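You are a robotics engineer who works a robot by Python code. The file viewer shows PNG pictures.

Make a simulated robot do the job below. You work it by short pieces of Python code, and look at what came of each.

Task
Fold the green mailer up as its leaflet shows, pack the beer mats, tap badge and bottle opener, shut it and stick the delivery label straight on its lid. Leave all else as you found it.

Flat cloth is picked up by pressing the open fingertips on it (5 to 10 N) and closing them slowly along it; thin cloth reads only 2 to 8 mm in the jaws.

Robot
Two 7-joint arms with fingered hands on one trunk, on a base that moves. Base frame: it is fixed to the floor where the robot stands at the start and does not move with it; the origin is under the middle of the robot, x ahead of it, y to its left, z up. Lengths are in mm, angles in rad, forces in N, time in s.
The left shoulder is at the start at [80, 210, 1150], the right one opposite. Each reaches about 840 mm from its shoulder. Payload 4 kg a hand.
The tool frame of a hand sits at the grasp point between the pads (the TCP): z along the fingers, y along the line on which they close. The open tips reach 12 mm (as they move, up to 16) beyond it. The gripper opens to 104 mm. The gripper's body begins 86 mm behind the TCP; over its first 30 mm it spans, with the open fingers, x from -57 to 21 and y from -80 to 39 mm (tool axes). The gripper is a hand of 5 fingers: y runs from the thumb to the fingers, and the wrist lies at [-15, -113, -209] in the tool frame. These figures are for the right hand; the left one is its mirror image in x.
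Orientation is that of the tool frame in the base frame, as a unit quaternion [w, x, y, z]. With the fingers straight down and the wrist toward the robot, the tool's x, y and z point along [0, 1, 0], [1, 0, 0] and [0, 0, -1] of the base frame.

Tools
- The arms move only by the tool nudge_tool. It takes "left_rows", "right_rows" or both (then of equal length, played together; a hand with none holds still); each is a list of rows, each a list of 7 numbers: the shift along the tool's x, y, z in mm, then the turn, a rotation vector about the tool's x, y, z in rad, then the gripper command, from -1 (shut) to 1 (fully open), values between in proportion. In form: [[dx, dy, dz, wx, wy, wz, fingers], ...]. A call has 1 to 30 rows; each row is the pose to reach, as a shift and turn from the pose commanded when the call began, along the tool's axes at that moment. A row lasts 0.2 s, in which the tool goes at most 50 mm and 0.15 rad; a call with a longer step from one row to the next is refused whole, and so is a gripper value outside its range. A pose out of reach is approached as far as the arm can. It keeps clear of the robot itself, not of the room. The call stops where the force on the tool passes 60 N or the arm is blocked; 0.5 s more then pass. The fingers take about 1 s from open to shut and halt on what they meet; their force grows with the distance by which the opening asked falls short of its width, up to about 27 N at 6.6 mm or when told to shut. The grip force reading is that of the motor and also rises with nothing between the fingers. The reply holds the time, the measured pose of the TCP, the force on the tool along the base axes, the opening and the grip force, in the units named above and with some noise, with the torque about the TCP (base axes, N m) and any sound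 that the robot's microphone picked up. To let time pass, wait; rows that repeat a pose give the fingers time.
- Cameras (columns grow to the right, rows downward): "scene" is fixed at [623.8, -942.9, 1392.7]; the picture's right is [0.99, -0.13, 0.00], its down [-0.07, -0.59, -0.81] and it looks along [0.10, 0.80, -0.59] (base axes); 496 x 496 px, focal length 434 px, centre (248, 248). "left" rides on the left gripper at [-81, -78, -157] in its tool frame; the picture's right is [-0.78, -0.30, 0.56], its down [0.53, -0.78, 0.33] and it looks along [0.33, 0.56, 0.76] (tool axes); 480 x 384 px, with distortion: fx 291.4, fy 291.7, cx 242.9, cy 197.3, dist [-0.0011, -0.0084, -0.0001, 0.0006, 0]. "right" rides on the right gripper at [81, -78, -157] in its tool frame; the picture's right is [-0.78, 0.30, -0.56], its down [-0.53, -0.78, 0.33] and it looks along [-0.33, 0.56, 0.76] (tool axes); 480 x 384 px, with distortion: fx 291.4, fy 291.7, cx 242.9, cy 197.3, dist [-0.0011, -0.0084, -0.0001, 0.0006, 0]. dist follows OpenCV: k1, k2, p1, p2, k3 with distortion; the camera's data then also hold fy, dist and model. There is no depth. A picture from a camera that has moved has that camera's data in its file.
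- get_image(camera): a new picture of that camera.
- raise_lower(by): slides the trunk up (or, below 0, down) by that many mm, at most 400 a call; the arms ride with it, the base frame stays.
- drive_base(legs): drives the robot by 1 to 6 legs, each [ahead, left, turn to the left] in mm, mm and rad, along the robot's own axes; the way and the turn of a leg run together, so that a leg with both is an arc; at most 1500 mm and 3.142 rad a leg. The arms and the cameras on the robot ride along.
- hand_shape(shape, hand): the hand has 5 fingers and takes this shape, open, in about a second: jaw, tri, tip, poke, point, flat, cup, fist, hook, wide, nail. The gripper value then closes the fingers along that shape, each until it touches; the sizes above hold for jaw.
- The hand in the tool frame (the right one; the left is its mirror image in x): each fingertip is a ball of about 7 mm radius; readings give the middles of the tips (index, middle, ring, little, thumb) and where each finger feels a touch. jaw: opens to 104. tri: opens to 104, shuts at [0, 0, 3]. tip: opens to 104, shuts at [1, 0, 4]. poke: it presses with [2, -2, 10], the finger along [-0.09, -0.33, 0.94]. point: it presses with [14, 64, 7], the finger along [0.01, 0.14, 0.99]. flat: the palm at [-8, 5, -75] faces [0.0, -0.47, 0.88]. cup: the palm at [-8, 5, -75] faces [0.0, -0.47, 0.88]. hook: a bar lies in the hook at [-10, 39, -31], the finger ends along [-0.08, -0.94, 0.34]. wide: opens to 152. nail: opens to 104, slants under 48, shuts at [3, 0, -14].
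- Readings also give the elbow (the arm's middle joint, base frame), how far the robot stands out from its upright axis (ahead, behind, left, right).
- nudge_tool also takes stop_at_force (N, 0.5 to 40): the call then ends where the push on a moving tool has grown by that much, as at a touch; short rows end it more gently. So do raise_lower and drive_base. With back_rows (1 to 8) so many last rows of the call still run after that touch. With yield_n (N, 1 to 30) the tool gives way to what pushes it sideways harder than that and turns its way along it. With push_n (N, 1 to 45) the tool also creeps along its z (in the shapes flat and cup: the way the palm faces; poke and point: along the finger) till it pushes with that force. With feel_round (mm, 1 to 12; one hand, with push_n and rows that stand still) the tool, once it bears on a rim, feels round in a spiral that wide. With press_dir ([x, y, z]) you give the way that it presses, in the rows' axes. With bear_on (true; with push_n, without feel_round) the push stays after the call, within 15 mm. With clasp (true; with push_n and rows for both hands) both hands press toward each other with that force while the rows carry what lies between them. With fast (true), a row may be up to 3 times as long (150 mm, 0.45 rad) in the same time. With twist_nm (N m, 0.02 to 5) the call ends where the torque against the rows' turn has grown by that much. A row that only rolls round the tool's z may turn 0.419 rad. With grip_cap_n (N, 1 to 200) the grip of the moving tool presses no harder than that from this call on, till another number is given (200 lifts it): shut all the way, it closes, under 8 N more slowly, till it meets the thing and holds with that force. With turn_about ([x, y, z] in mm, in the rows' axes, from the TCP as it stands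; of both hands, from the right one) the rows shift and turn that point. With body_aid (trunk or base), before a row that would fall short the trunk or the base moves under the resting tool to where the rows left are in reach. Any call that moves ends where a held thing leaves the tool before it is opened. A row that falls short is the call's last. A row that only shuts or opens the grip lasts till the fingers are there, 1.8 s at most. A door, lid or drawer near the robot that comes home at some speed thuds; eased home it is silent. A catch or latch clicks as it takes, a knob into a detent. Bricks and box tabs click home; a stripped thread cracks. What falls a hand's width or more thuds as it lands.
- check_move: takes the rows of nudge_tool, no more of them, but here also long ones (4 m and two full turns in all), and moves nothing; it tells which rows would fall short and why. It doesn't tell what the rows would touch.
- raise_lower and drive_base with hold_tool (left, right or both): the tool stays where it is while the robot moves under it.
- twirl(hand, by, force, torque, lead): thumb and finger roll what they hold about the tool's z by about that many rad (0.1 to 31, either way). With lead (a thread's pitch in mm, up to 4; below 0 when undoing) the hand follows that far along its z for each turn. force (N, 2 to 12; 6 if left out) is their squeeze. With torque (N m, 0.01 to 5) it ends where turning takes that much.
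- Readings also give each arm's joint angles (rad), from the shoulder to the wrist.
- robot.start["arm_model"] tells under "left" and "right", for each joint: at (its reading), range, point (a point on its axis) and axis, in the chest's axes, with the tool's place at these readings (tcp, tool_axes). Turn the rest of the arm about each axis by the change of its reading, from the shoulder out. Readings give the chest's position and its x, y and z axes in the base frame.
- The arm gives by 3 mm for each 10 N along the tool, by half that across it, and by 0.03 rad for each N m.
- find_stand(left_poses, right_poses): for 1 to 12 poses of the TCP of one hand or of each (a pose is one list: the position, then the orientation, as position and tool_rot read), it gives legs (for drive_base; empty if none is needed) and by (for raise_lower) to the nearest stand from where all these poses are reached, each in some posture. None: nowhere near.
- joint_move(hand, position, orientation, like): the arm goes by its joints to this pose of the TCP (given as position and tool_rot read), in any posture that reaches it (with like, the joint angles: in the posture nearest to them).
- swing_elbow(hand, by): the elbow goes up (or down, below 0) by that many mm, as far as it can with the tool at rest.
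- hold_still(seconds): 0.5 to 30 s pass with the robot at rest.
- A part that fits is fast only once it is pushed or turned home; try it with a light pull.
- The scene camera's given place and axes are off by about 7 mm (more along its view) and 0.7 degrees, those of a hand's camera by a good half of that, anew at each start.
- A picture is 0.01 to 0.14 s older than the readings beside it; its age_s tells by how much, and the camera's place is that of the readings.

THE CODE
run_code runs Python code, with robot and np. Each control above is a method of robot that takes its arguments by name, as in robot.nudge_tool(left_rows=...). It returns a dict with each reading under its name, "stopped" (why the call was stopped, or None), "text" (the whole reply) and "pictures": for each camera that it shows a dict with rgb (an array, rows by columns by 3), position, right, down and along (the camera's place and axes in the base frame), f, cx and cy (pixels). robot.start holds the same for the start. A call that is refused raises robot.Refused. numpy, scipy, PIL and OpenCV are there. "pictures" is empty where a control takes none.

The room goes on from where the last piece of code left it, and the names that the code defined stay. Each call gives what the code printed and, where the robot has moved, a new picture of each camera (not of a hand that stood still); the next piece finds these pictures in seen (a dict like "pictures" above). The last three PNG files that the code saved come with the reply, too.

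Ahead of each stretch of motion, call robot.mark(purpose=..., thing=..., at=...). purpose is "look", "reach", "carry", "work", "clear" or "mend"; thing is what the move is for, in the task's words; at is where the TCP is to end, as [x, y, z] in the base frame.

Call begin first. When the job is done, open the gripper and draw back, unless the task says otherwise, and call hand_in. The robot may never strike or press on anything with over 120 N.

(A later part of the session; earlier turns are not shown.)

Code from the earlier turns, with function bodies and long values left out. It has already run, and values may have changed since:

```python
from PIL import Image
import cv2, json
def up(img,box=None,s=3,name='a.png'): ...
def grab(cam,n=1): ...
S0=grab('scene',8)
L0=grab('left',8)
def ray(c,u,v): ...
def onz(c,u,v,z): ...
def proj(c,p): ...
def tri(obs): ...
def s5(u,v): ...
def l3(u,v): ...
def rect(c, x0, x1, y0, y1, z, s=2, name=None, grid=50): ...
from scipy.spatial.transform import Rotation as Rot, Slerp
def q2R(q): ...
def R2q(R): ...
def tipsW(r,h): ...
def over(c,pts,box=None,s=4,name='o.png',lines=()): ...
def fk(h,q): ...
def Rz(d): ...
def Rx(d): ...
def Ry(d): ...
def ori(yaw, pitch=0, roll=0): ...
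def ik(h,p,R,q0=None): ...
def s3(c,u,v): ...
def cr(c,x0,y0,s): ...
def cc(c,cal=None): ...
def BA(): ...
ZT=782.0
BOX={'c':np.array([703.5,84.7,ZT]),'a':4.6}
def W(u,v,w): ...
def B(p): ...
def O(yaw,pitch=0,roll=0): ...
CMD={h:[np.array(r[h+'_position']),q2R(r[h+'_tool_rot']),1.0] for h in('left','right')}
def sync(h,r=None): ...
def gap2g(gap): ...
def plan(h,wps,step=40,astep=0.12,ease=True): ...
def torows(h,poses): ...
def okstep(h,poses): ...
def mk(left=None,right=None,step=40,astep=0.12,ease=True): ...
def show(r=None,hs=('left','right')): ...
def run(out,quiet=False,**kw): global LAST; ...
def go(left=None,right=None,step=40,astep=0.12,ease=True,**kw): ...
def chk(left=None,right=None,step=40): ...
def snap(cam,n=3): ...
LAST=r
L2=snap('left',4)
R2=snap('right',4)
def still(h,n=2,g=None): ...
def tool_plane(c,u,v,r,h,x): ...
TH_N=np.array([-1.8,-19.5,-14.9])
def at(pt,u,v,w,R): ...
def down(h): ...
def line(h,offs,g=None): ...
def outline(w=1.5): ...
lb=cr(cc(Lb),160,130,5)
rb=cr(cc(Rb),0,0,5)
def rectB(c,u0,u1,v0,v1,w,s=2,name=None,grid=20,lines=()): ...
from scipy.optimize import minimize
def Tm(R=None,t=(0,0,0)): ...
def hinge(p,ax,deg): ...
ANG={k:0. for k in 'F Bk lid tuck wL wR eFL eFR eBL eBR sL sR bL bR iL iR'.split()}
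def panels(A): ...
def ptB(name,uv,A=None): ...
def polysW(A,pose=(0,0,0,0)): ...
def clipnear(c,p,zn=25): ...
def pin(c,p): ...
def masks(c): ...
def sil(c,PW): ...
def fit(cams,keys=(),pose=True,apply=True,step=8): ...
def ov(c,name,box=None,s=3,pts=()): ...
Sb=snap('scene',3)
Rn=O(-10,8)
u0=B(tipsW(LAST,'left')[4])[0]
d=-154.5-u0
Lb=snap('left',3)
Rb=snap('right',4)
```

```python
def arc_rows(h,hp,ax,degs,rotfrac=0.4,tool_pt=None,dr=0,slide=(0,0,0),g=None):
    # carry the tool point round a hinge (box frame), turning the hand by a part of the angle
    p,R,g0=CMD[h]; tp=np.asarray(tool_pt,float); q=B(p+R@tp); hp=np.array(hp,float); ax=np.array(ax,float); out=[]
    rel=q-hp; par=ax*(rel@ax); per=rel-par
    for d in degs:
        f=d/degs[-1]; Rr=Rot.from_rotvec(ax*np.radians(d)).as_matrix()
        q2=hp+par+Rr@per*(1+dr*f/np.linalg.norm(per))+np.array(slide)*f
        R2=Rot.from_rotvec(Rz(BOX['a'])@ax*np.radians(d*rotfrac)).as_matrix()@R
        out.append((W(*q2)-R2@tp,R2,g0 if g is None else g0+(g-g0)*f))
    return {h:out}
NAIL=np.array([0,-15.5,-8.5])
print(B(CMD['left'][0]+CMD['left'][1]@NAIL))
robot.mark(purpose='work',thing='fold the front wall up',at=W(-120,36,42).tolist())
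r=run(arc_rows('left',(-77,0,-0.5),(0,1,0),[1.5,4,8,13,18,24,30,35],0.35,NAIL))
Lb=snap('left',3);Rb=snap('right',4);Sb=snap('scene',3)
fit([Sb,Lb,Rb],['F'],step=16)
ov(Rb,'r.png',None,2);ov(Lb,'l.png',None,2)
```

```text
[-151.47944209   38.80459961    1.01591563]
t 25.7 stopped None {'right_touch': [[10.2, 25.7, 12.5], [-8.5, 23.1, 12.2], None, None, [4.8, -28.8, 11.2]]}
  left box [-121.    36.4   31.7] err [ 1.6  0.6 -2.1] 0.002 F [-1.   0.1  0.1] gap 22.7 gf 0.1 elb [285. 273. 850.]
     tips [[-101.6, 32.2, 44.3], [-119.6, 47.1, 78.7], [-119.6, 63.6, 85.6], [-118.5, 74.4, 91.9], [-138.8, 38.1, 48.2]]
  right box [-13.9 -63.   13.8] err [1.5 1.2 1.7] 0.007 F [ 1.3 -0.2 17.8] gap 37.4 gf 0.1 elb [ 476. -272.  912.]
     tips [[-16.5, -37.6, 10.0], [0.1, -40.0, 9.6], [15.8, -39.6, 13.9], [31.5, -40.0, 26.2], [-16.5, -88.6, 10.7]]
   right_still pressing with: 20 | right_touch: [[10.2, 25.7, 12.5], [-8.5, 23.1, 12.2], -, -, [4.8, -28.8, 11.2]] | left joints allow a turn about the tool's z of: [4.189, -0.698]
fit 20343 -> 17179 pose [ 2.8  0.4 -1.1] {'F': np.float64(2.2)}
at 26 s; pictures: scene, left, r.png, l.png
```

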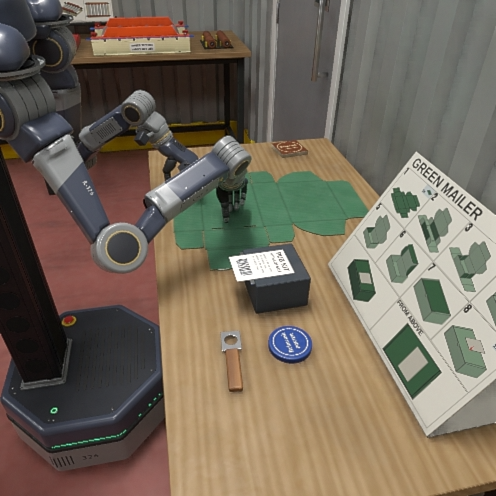

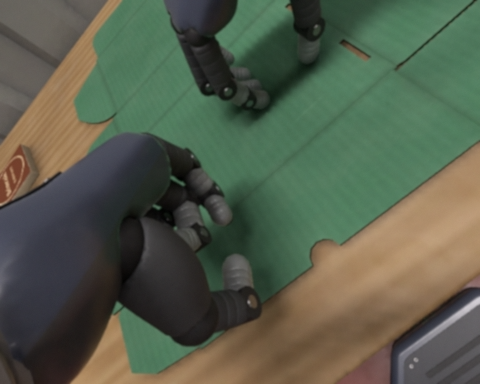

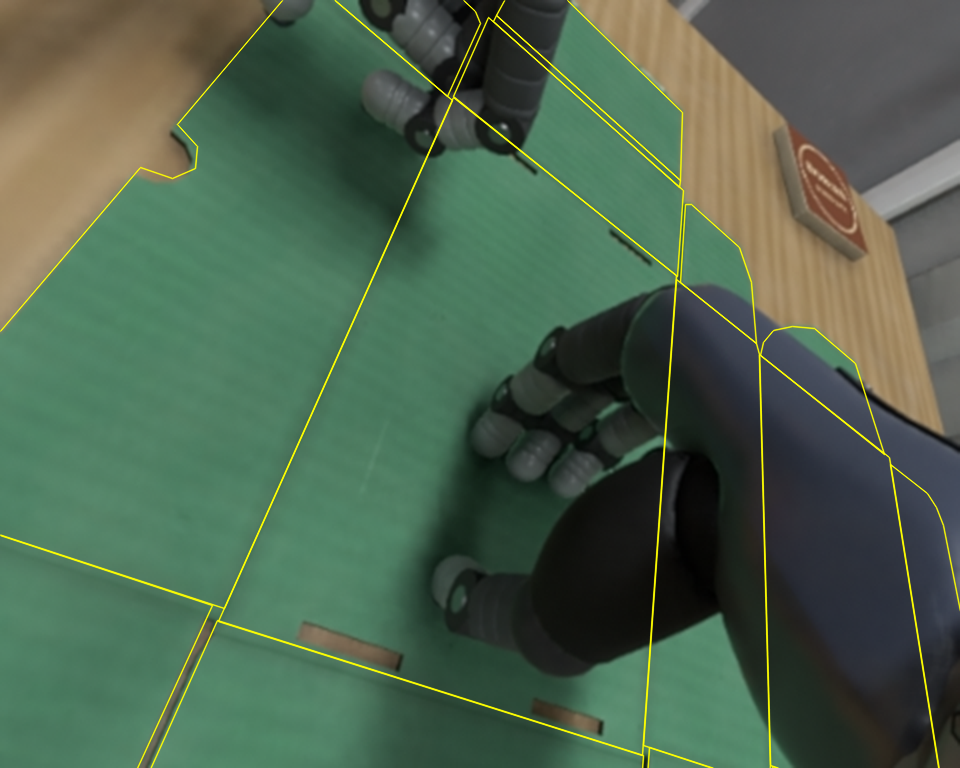

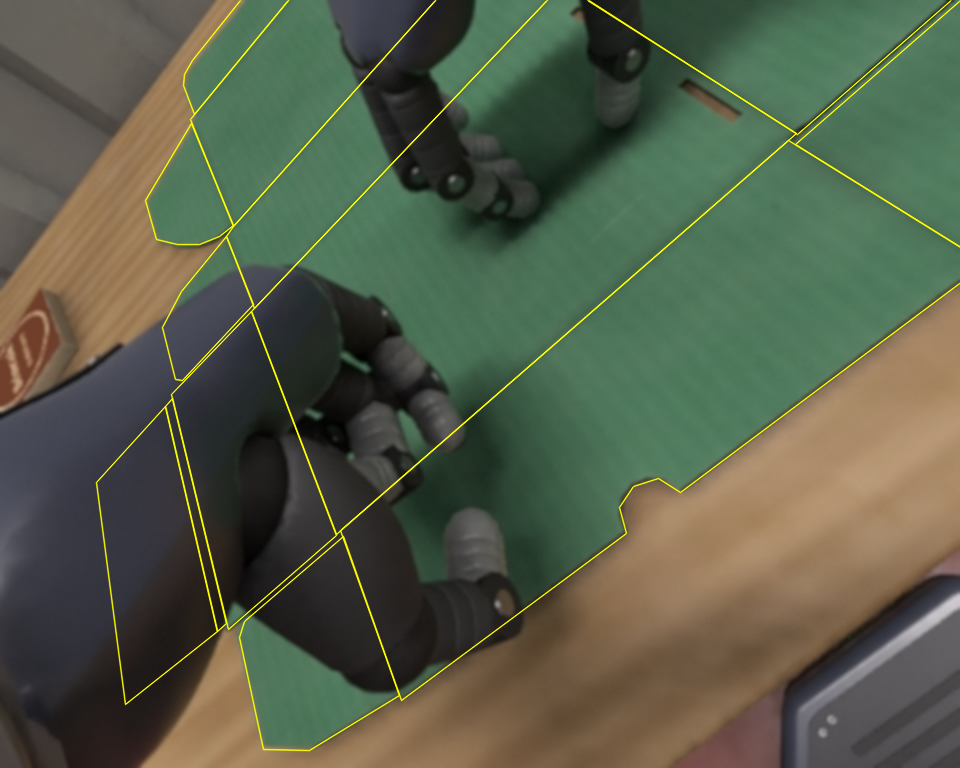

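```python
sync('left')
Rn=O(-10,12)
robot.mark(purpose='mend',thing='get under the front wall again',at=at(TH_N,-157,36,6,Rn).tolist())
go(left=[(at(TH_N,-160,36,28,Rn),Rn),(at(TH_N,-165,36,10,Rn),Rn),(at(TH_N,-162,36,5.5,Rn),Rn)],step=18,astep=0.08)
def dirB(h,d): d=np.array(d,float); return (CMD[h][1].T@Rz(BOX['a'])@(d/np.linalg.norm(d))).tolist()
r=run(line('left',[(2,0,0),(4,0,0),(5,0,0),(5,0,0),(5,0,0.5),(5,0,2),(5.2,0,4),(5.5,0,7),(6,0,10),(6,0,10),(6,0,10)]),push_n=5,press_dir=dirB('left',(1,0,0)))
Lb=snap('left',3);Rb=snap('right',4);Sb=snap('scene',3)
fit([Sb,Lb,Rb],['F'],step=8)
ov(Rb,'r.png',(0,0,240,160),5);ov(Lb,'l.png',(160,130,400,340),5)
```

```text
t 27.4 stopped None {'left_touch': [None, None, None, None, [0.7, -41.8, -11.4]], 'right_touch': [[9.6, 27.2, 11.7], None, None, None, [3.9, -29.0, 12.0]]}
  left box [-140.1   34.4   -5.2] err [-0.3  0.5 -0.2] 0.001 F [0.1 0.1 2. ] gap 22.7 gf 0.0 elb [154. 270. 886.]
     tips [[-125.0, 30.3, 12.4], [-152.0, 45.7, 40.2], [-153.9, 62.3, 46.6], [-154.6, 73.2, 52.8], [-161.9, 36.2, 5.6]]
  right box [-15.7 -63.6  14.1] err [1.3 1.2 2. ] 0.008 F [ 1.8  1.1 19.9] gap 36.4 gf 0.0 elb [ 477. -269.  913.]
     tips [[-18.8, -38.3, 10.3], [-1.0, -40.4, 10.8], [13.6, -39.8, 14.2], [29.3, -39.9, 26.5], [-17.9, -89.3, 10.9]]
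   left_touch: [-, -, -, -, [0.7, -41.8, -11.4]] | right_still pressing with: 20 | right_touch: [[9.6, 27.2, 11.7], -, -, -, [3.9, -29.0, 12.0]] | left joints allow a turn about the tool's z of: [1.92, -0.873]
resync left [-2.2  1.1 -0.9]
t 30.1 stopped None {'left_touch': [None, None, None, None, [1.4, -14.1, -6.3]], 'right_touch': [[10.0, 27.0, 11.5], None, None, None, [3.6, -29.6, 11.1]]}
  left box [-136.    35.1    4.1] err [0. 0. 0.] 0.0 F [-7.4  1.  -2.1] gap 23.5 gf 0.0 elb [164. 271. 883.]
     tips [[-120.9, 30.9, 21.7], [-147.8, 46.3, 49.5], [-149.6, 62.9, 56.0], [-150.3, 73.8, 62.2], [-158.6, 36.8, 14.6]]
  right box [-15.5 -63.4  14.2] err [1.5 1.4 2.1] 0.007 F [ 3.2  1.  19.9] gap 35.6 gf 0.1 elb [ 478. -270.  914.]
     tips [[-18.4, -38.1, 10.3], [-0.7, -40.3, 10.9], [13.9, -39.7, 14.3], [29.6, -39.9, 26.6], [-17.8, -89.1, 11.1]]
   left_mean force: [-5.83, 0.64, -1.43] | left_touch: [-, -, -, -, [1.4, -14.1, -6.3]] | right_mean force: [3.26, 1.02, 20.25] | right_still pressing with: 20 | right_touch: [[10.0, 27.0, 11.5], -, -, -, [3.6, -29.6, 11.1]] | left joints allow a turn about the tool's z of: [1.92, -1.047]
fit 17618 -> 17036 pose [-0.2 -0.4 -0.1] {'F': np.float64(6.4)}
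at 30 s; pictures: scene, left, r.png, l.png
```

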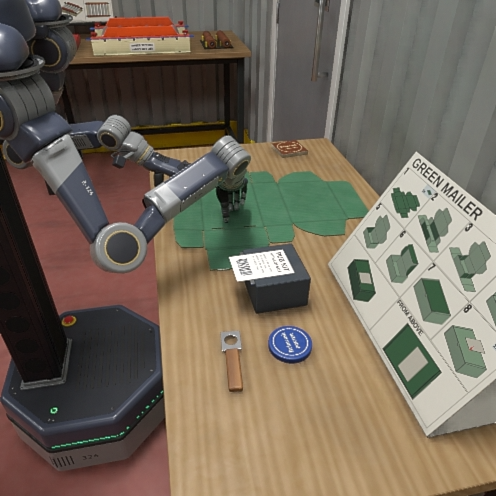

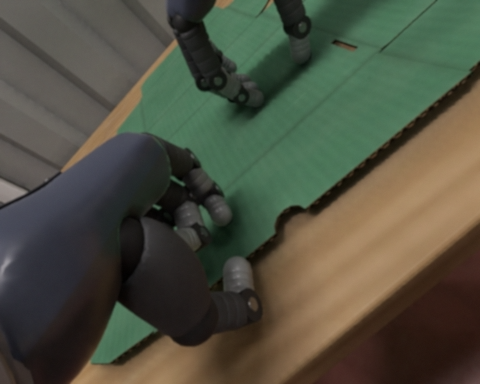

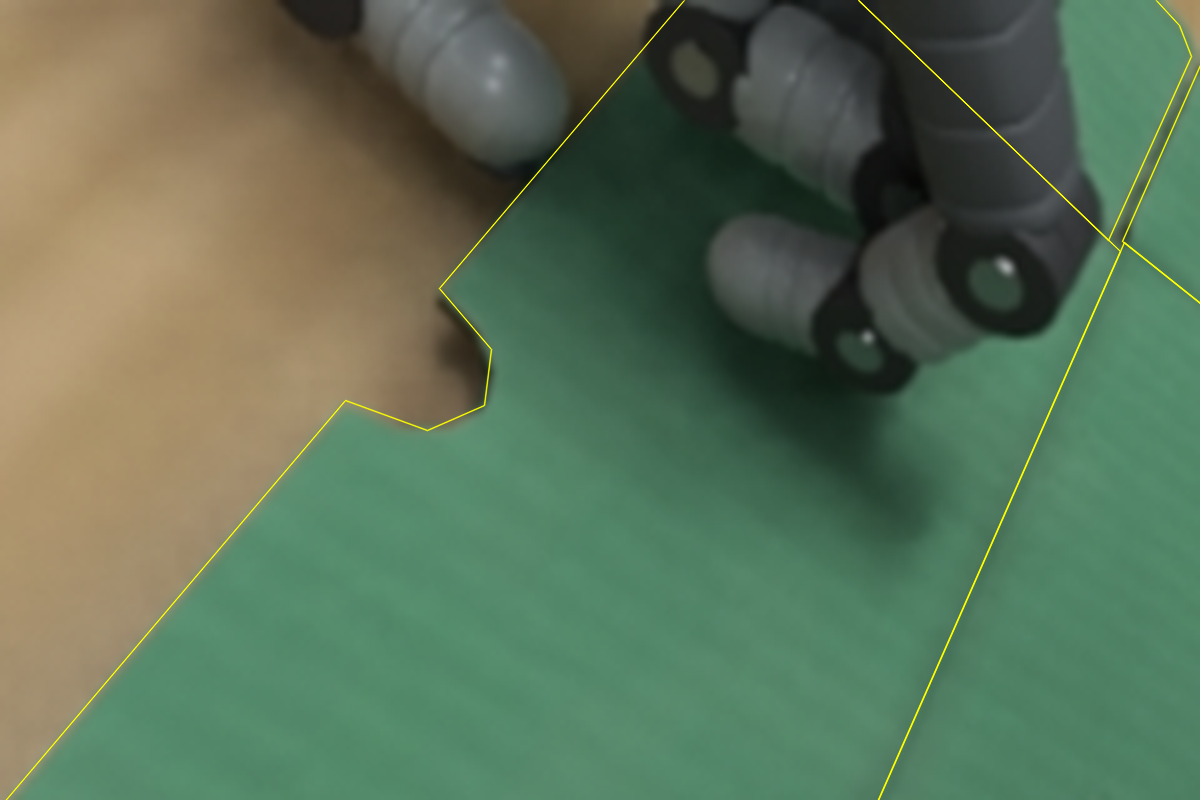

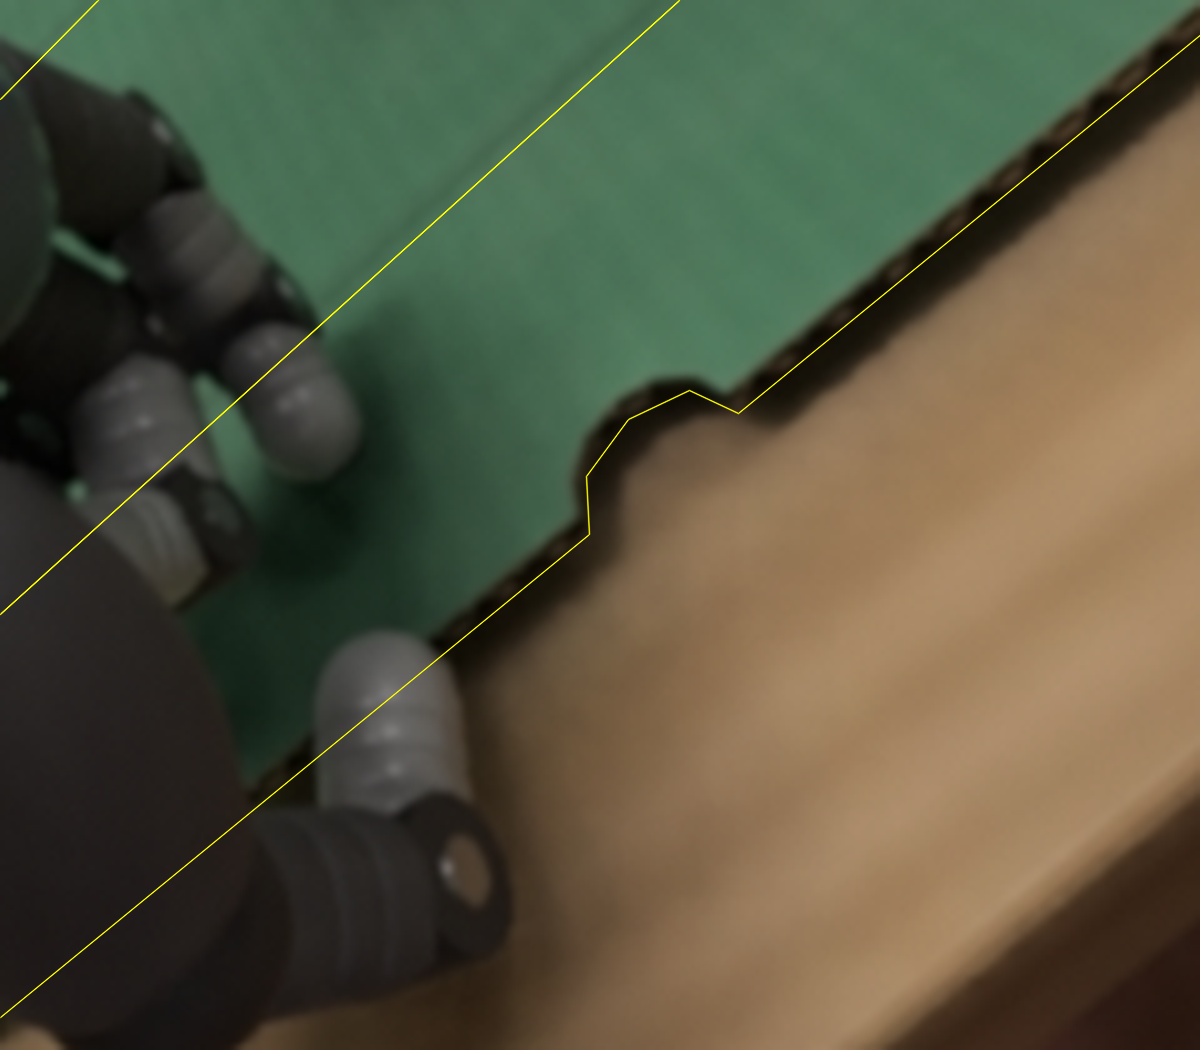

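```python
NAIL=np.array([1,-14.5,-6.8])
robot.mark(purpose='work',thing='fold the front wall up',at=W(-120,36,42).tolist())
r=run(arc_rows('left',(-77,0,-0.5),(0,1,0),[2,4.5,7,9.5,12,14,16],0.0,NAIL),push_n=6,press_dir=dirB('left',(np.cos(.26),0,-np.sin(.26))))
if r['left_force'][0]<-3:
    r=run(arc_rows('left',(-77,0,-0.5),(0,1,0),[2,4.5,7,9.5,12,14,16],0.0,NAIL),push_n=6,press_dir=dirB('left',(np.cos(.54),0,-np.sin(.54))))
Lb=snap('left',3);Rb=snap('right',4);Sb=snap('scene',3)
ANG['F']=25;fit([Sb,Lb,Rb],['F'],step=12)
ov(Rb,'r.png',(0,0,240,160),5);ov(Lb,'l.png',(160,130,400,340),5)
```

```text
resync left [ 9.2 -0.   0.1]
t 32.0 stopped None {'right_touch': [[9.6, 26.7, 12.3], None, None, None, [3.6, -30.0, 12.5]]}
  left box [-121.6   35.3   24.3] err [0. 0. 0.] 0.0 F [ 0.1 -0.1  0. ] gap 22.5 gf 0.1 elb [188. 270. 868.]
     tips [[-106.5, 31.2, 41.9], [-133.4, 46.5, 69.7], [-135.3, 63.1, 76.1], [-136.1, 74.0, 82.3], [-143.6, 36.1, 35.2]]
  right box [-14.8 -62.9  14.3] err [2.  1.5 2.2] 0.007 F [ 1.7 -0.4 19.6] gap 35.5 gf 0.1 elb [ 478. -270.  914.]
     tips [[-17.7, -37.5, 10.5], [0.0, -39.7, 10.9], [14.6, -39.1, 14.3], [30.4, -39.3, 26.6], [-17.1, -88.6, 11.2]]
   right_still pressing with: 20 | right_touch: [[9.6, 26.7, 12.3], -, -, -, [3.6, -30.0, 12.5]] | left joints allow a turn about the tool's z of: [1.92, -1.047]
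fit 32848 -> 17166 pose [ 1.  -1.5 -0.4] {'F': np.float64(2.5)}
at 32 s; pictures: scene, left, r.png, l.png
```

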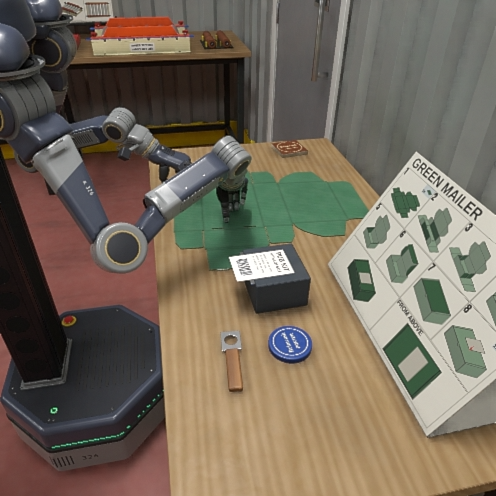

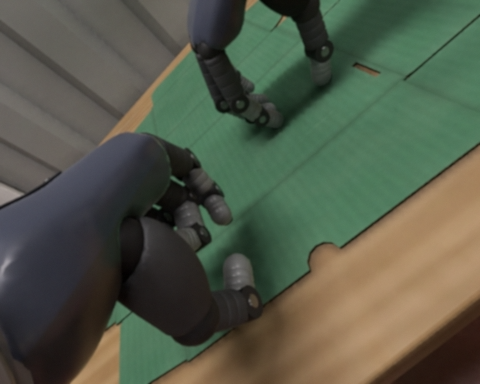

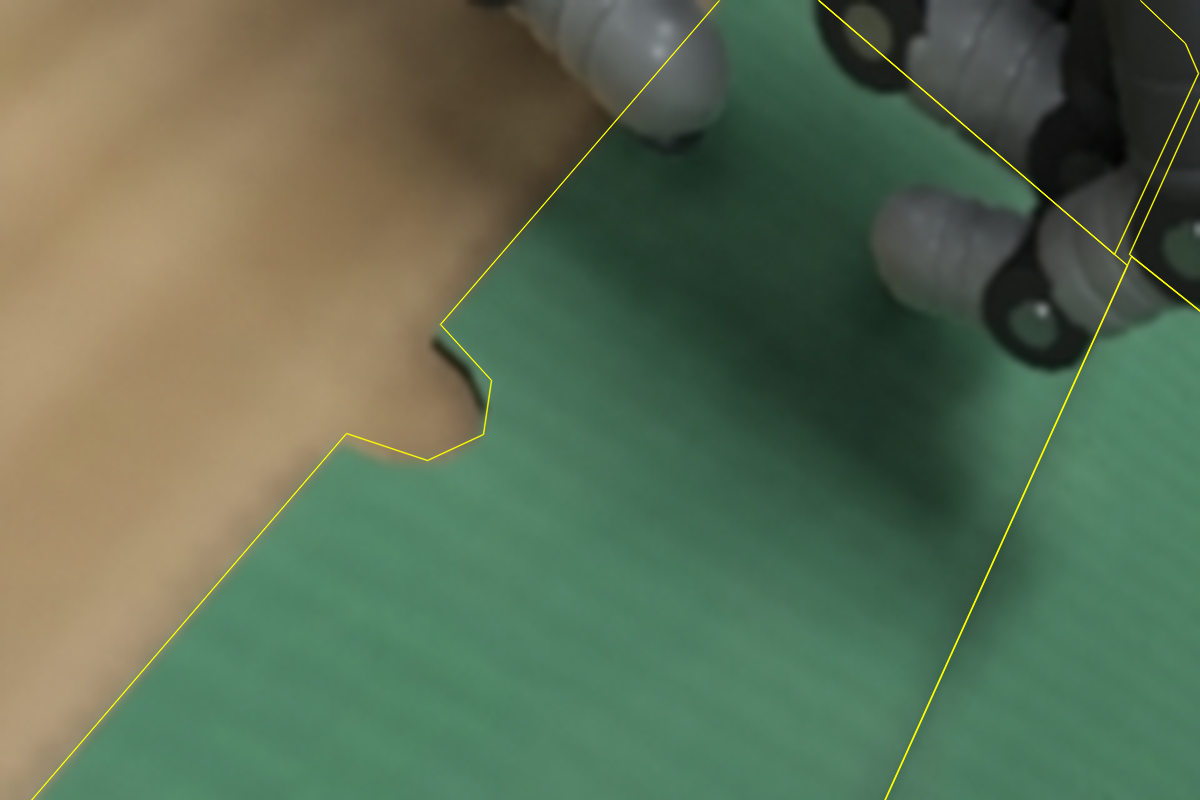

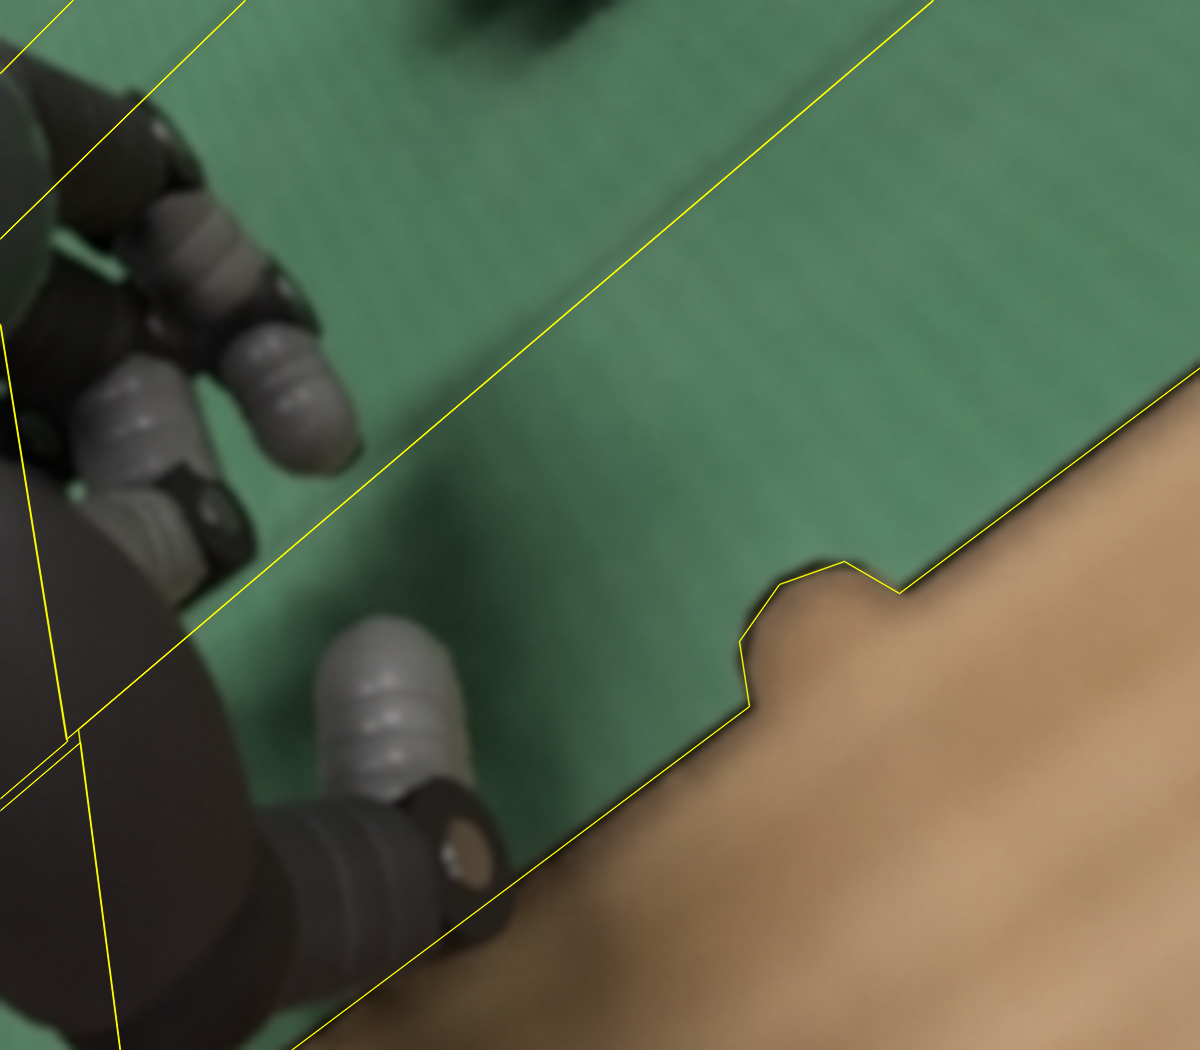

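```python
ANG['F']=0
e1=onz(cc(L0),1440/3,972/3,780); e2=onz(cc(L0),1085/3,1150/3,780); print(e1,e2,np.degrees(np.arctan2(e2[0]-e1[0],-(e2[1]-e1[1]))))
print(onz(cc(S0),149,151,780),onz(cc(S0),170,480,780),BOX)
rectB(L2,-260,-100,-200,150,-2,4,'a.png')
```

```text
[515.29372251 -42.65742837 780.        ] [501.53937194 101.56973811 780.        ] -174.55241237055827
[475.34280905 463.68827378 780.        ] [ 566.49256604 -638.29897402  780.        ] {'c': array([715.3940866 ,  83.88756638, 782.        ]), 'a': np.float64(0.03217485200287573)}
at 32 s; pictures: a.png
```

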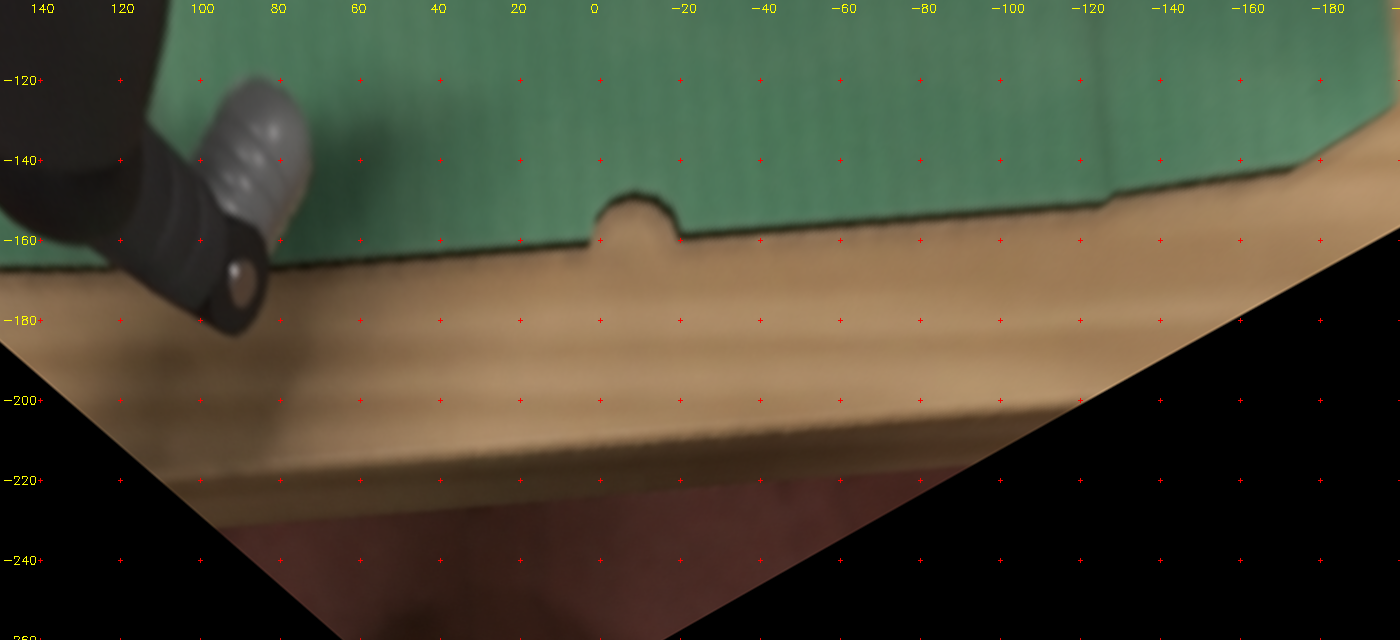

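```python
sync('right');sync('left')
TE=np.array([504.4,84.0]); TA=4.75
def drag_rows(h,c_new,a_new,step=14):
    p,R,g=CMD[h]; da=a_new-BOX['a']; c_new=np.array([c_new[0],c_new[1],ZT])
    p2=c_new+Rz(da)@(p-BOX['c']); return mk(**{h:[(p2,Rz(da)@R,g)]},step=step)
cn=TE+126*np.array([np.cos(np.radians(TA)),np.sin(np.radians(TA))])
out=drag_rows('right',cn,TA)
robot.mark(purpose='work',thing='draw the mailer over the table edge',at=out['right'][-1][0].tolist())
r=run(out,push_n=12,bear_on=True)
BOX['c']=np.array([cn[0],cn[1],ZT]);BOX['a']=TA
Lb=snap('left',3);Rb=snap('right',4);Sb=snap('scene',3)
fit([Sb,Lb,Rb],step=8);print(BOX)
ov(Rb,'r.png',None,2);ov(Lb,'l.png',None,2)
```

```text
resync right [-0.4 -2.4 -2.1]
t 33.9 stopped None {'right_touch': [[9.9, 27.1, 11.6], None, None, None, [1.2, -30.1, 12.3]]}
  left box [-122.6   35.8   24.1] err [ 0.3 -0.1 -0.2] 0.0 F [-0.4  0.1 -0.1] gap 22.5 gf 0.2 elb [189. 268. 870.]
     tips [[-107.4, 31.8, 41.7], [-134.5, 47.0, 69.5], [-136.5, 63.5, 75.9], [-137.4, 74.4, 82.1], [-144.6, 36.4, 35.0]]
  right box [-96.  -54.3  12.2] err [0. 0. 0.] 0.0 F [ 6.6 -1.4 14.5] gap 36.3 gf 0.1 elb [ 421. -259.  882.]
     tips [[-101.1, -29.4, 8.2], [-83.2, -30.0, 8.7], [-68.7, -28.1, 12.1], [-53.1, -26.9, 24.3], [-94.0, -80.7, 9.4]]
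   right_still pressing with: 12 | right_touch: [[9.9, 27.1, 11.6], -, -, -, [1.2, -30.1, 12.3]] | right joints allow a turn about the tool's z of: [1.222, -2.793]
fit 120188 -> 17214 pose [ 83.3 -16.9  -5. ] {}
{'c': array([714.40508642,  84.48677584, 782.        ]), 'a': np.float64(-0.27504497279567275)}
at 34 s; pictures: scene, right, r.png, l.png
```

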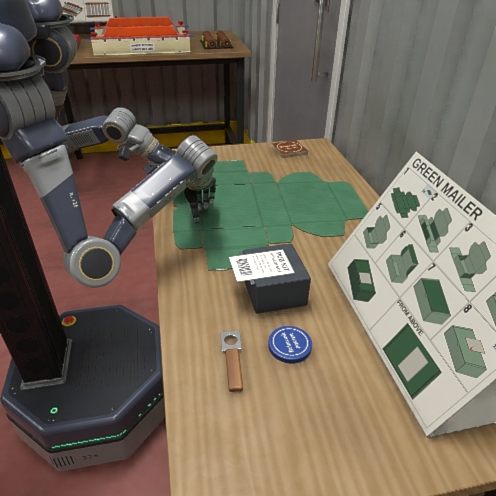

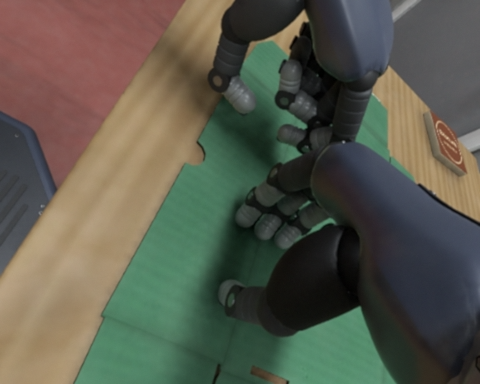

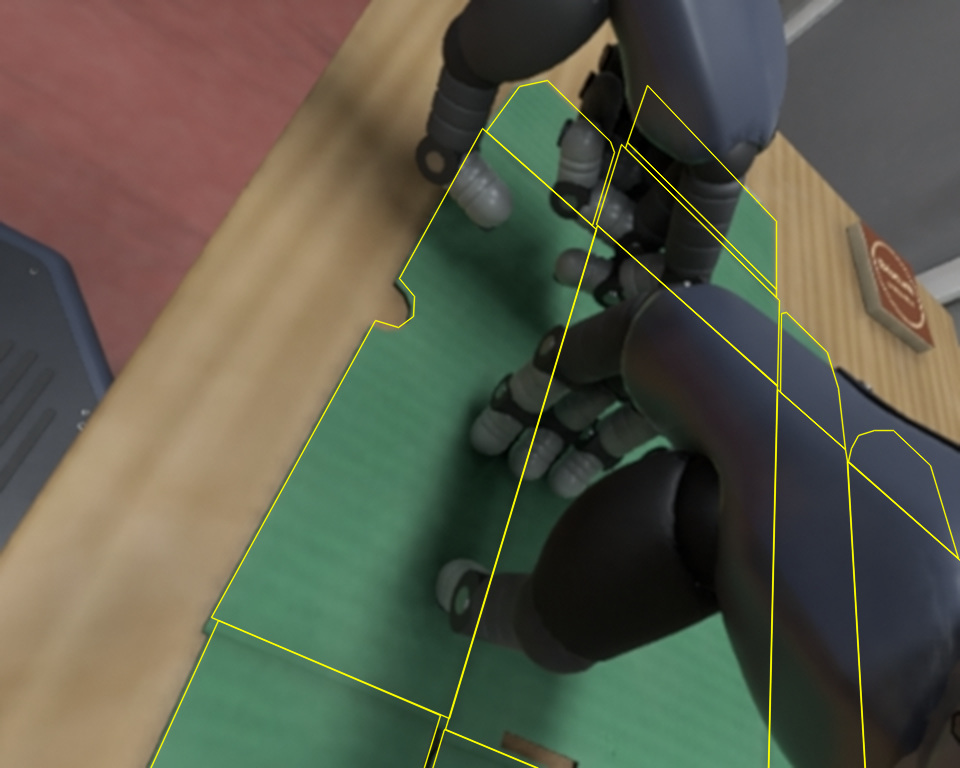

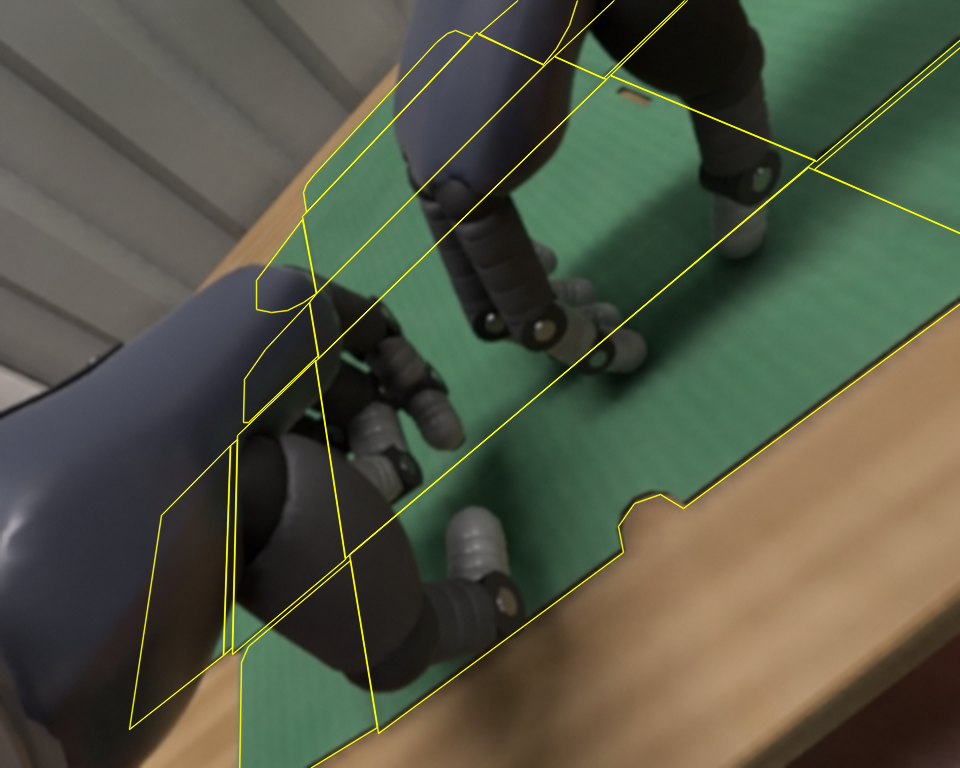

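```python
sync('right');sync('left')
def WN(u,v,w): return np.array([cn[0],cn[1],ZT])+Rz(TA)@np.array([u,v,w],float)
RL=ori(TA-50,32)
Lw=[(W(-170,70,55),O(-25,22),gap2g(35)),(WN(-160,68,42),RL,gap2g(44))]
Rw=[(W(-85,-52,28),None,gap2g(50)),(W(-14,-16,26),O(88),1.0)]
chk(Lw,Rw)
robot.mark(purpose='mend',thing='new hold on the mailer base',at=Rw[-1][0].tolist())
go(Lw,Rw,step=30)
r=robot.hand_shape(shape='wide',hand='right');LAST=r;show();print(r['right_fingertips'],r['left_fingertips'])
```

```text
7 rows: every row is in reach
left fingertips at the last pose, as now bent (base frame): [[470.0, 141.0, 845.0], [451.0, 175.0, 861.0], [458.0, 191.0, 866.0], [462.0, 202.0, 871.0], [446.0, 164.0, 826.0]]
right fingertips at the last pose, as now bent (base frame): [[693.0, 95.0, 799.0], [710.0, 94.0, 799.0], [726.0, 95.0, 803.0], [742.0, 96.0, 814.0], [699.0, 44.0, 800.0]]
t 37.7 stopped None {}
  left box [-248.4   63.7   41.3] err [ 1.4  0.4 -0.7] 0.002 F [-0.9  0.8 -0.9] gap 43.5 gf 0.0 elb [ 46. 217. 991.]
     tips [[-236.9, 51.1, 68.3], [-262.2, 90.1, 79.3], [-255.6, 106.1, 83.7], [-251.4, 116.9, 88.6], [-272.1, 85.7, 38.6]]
  right box [-15.9 -13.9  22. ] err [-1.9  2.1 -4. ] 0.009 F [-0.5 -0.   0.5] gap 102.8 gf 0.0 elb [ 507. -249.  925.]
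     tips [[-20.1, 42.9, 18.1], [-3.3, 44.9, 17.7], [14.0, 44.1, 20.2], [28.6, 41.5, 41.5], [-18.3, -73.2, 20.0]]
   left joints allow a turn about the tool's z of: [2.269, -0.349] | right joints allow a turn about the tool's z of: [2.269, -2.443]
t 38.6 stopped None {}
  left box [-248.6   63.9   40.9] err [ 1.2  0.6 -1.1] 0.002 F [ 0.7 -0.7 -0.4] gap 43.5 gf 0.0 elb [ 46. 217. 991.]
     tips [[-237.1, 51.3, 67.9], [-262.4, 90.3, 78.9], [-255.8, 106.3, 83.3], [-251.6, 117.1, 88.2], [-272.3, 85.9, 38.2]]
  right box [-15.9 -13.8  21.9] err [-1.9  2.2 -4.1] 0.012 F [-0.7 -1.5  0.2] gap 150.2 gf 0.0 elb [ 507. -249.  925.]
     tips [[-19.2, 67.2, 35.2], [-2.3, 64.8, 33.8], [15.2, 64.7, 35.9], [31.9, 58.7, 54.5], [-18.7, -96.1, 35.7]]
[[5.9, 80.9, -12.6], [-11.1, 79.0, -11.4], [-28.6, 79.5, -13.6], [-45.3, 74.2, -32.4], [0.3, -82.3, -14.4]] [[-0.8, 28.8, -13.8], [9.0, -3.9, -47.2], [25.0, -7.2, -54.5], [35.6, -8.5, -61.1], [-1.2, -28.8, -14.8]]
at 39 s; pictures: scene, right, left
```

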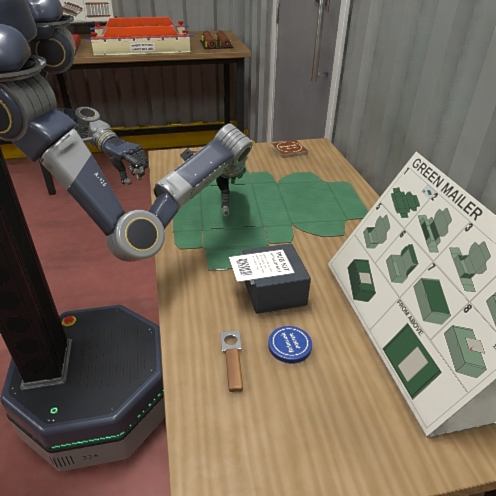

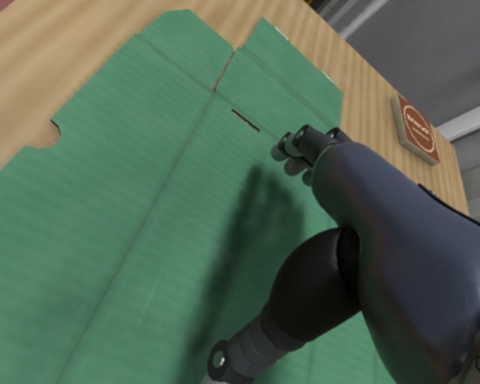

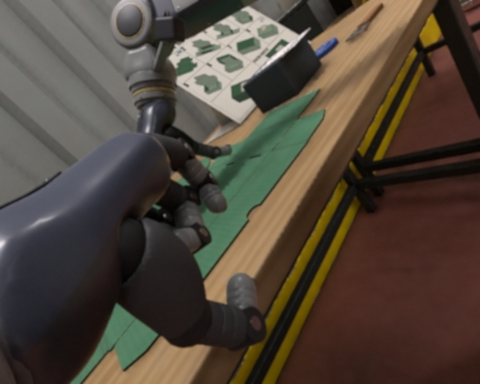

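```python
def sync(h,r=None):
    r=r or LAST; R=q2R(r[h+'_tool_rot']); F=np.array(r[h+'_force'],float); F=F if np.linalg.norm(F)>1.5 else F*0
    CMD[h][0]=np.array(r[h+'_position'],float)-R@((R.T@F)*[0.15,0.15,0.3]); CMD[h][1]=R
sync('right');sync('left')
robot.mark(purpose='reach',thing='mailer base',at=W(-16,-14,-4).tolist())
go(right=[(CMD['right'][0]-[0,0,24],None,None)],step=12,quiet=True)
r=run(still('right',4),push_n=8)
R_=q2R(r['right_tool_rot'])
print([None if t is None else np.round(np.array(t)-f,1) for t,f in zip(r['right_touch'],r['right_fingertips'])] if 'right_touch' in r else None)
```

```text
resync right [ 1.2 -1.3 -5.3]
t 40.7 stopped None {'right_touch': [None, [-9.7, 88.1, -7.3], None, None, [-0.1, -83.8, -10.9]]}
  left box [-250.2   64.2   40.6] err [-1.6  0.3 -0.3] 0.0 F [-0.3 -0.4  0.8] gap 43.5 gf 0.0 elb [ 46. 217. 991.]
     tips [[-238.7, 51.5, 67.6], [-264.0, 90.6, 78.6], [-257.4, 106.6, 83.0], [-253.2, 117.3, 87.9], [-273.9, 86.2, 37.9]]
  right box [-14.6 -14.9  -7.5] err [-0.1 -0.2  2.3] 0.0 F [-0.6 -1.3  7.8] gap 151.7 gf 0.1 elb [ 492. -245.  910.]
     tips [[-17.2, 67.1, 7.5], [-1.4, 68.3, 8.0], [15.3, 67.0, 11.3], [33.0, 60.2, 31.0], [-17.6, -99.5, 6.7]]
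   left_mean force: [-0.21, -0.12, 0.23] | right_mean force: [-0.59, -0.85, 4.71] | right_touch: [-, [-9.7, 88.1, -7.3], -, -, [-0.1, -83.8, -10.9]] | right joints allow a turn about the tool's z of: [2.443, -2.269]
[None, array([0.9, 4.3, 6.7]), None, None, array([-0.5,  0.6,  4.8])]
at 41 s; pictures: scene, right
```

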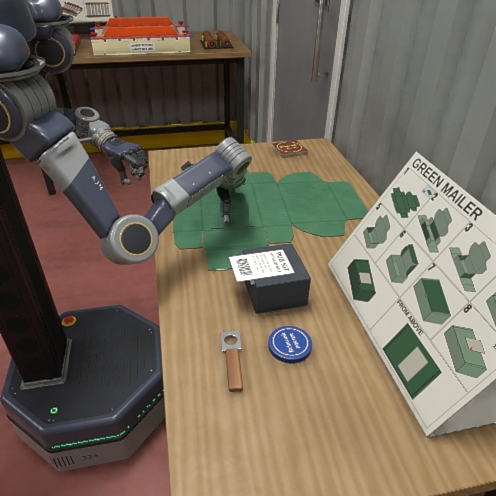

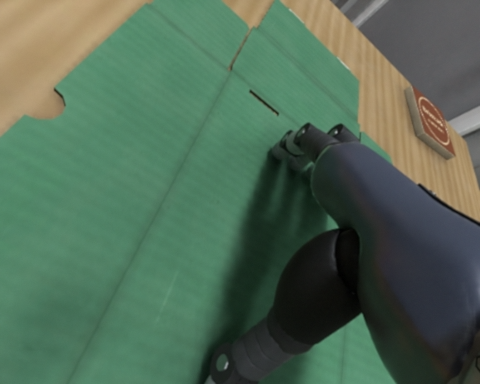

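```python
c0=BOX['c'].copy();a0=BOX['a']
cm=c0[:2]+(cn-c0[:2])*0.3; am=a0+(TA-a0)*0.3
out=drag_rows('right',cm,am,step=10)
robot.mark(purpose='work',thing='draw the mailer over the table edge',at=drag_rows('right',cn,TA)['right'][-1][0].tolist())
r=run(out,push_n=8)
BOX['c']=np.array([cm[0],cm[1],ZT]);BOX['a']=am
Rb=snap('right',3);Sb=snap('scene',2)
fit([Sb,Rb],step=10);print(BOX)
if np.linalg.norm(BOX['c'][:2]-cm)<9:
    r=run(drag_rows('right',cn,TA),push_n=8,bear_on=True)
    BOX['c']=np.array([cn[0],cn[1],ZT]);BOX['a']=TA
    Rb=snap('right',3);Sb=snap('scene',2);Lb=snap('left',3)
    fit([Sb,Rb,Lb],step=8);print(BOX)
ov(Rb,'r.png',None,2)
```

```text
resync right [ 1.1 -0.1  2.5]
t 41.8 stopped None {'right_touch': [None, [-7.5, 89.5, -7.2], None, None, [0.6, -83.8, -10.0]]}
  left box [-249.7   64.5   40.6] err [-1.1  0.6 -0.3] 0.0 F [-0.9 -0.8  0.6] gap 43.5 gf 0.3 elb [ 46. 217. 991.]
     tips [[-238.2, 51.8, 67.6], [-263.5, 90.9, 78.6], [-256.9, 106.9, 83.0], [-252.7, 117.6, 87.9], [-273.4, 86.5, 37.9]]
  right box [-38.4 -12.3  -7.3] err [0.4 0.1 2.2] 0.0 F [2.7 0.5 7.2] gap 151.5 gf 0.0 elb [ 480. -242.  903.]
     tips [[-43.1, 69.7, 7.2], [-27.4, 73.0, 7.4], [-10.6, 70.4, 11.1], [7.2, 64.1, 30.9], [-39.9, -95.9, 6.9]]
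   right_touch: [-, [-7.5, 89.5, -7.2], -, -, [0.6, -83.8, -10.0]] | right joints allow a turn about the tool's z of: [2.443, -2.443]
fit 32347 -> 15995 pose [20.2 -3.3 -1.9] {}
{'c': array([709.35712511,  84.56050134, 782.        ]), 'a': np.float64(-0.618537369928269)}
at 42 s; pictures: scene, right, r.png
```

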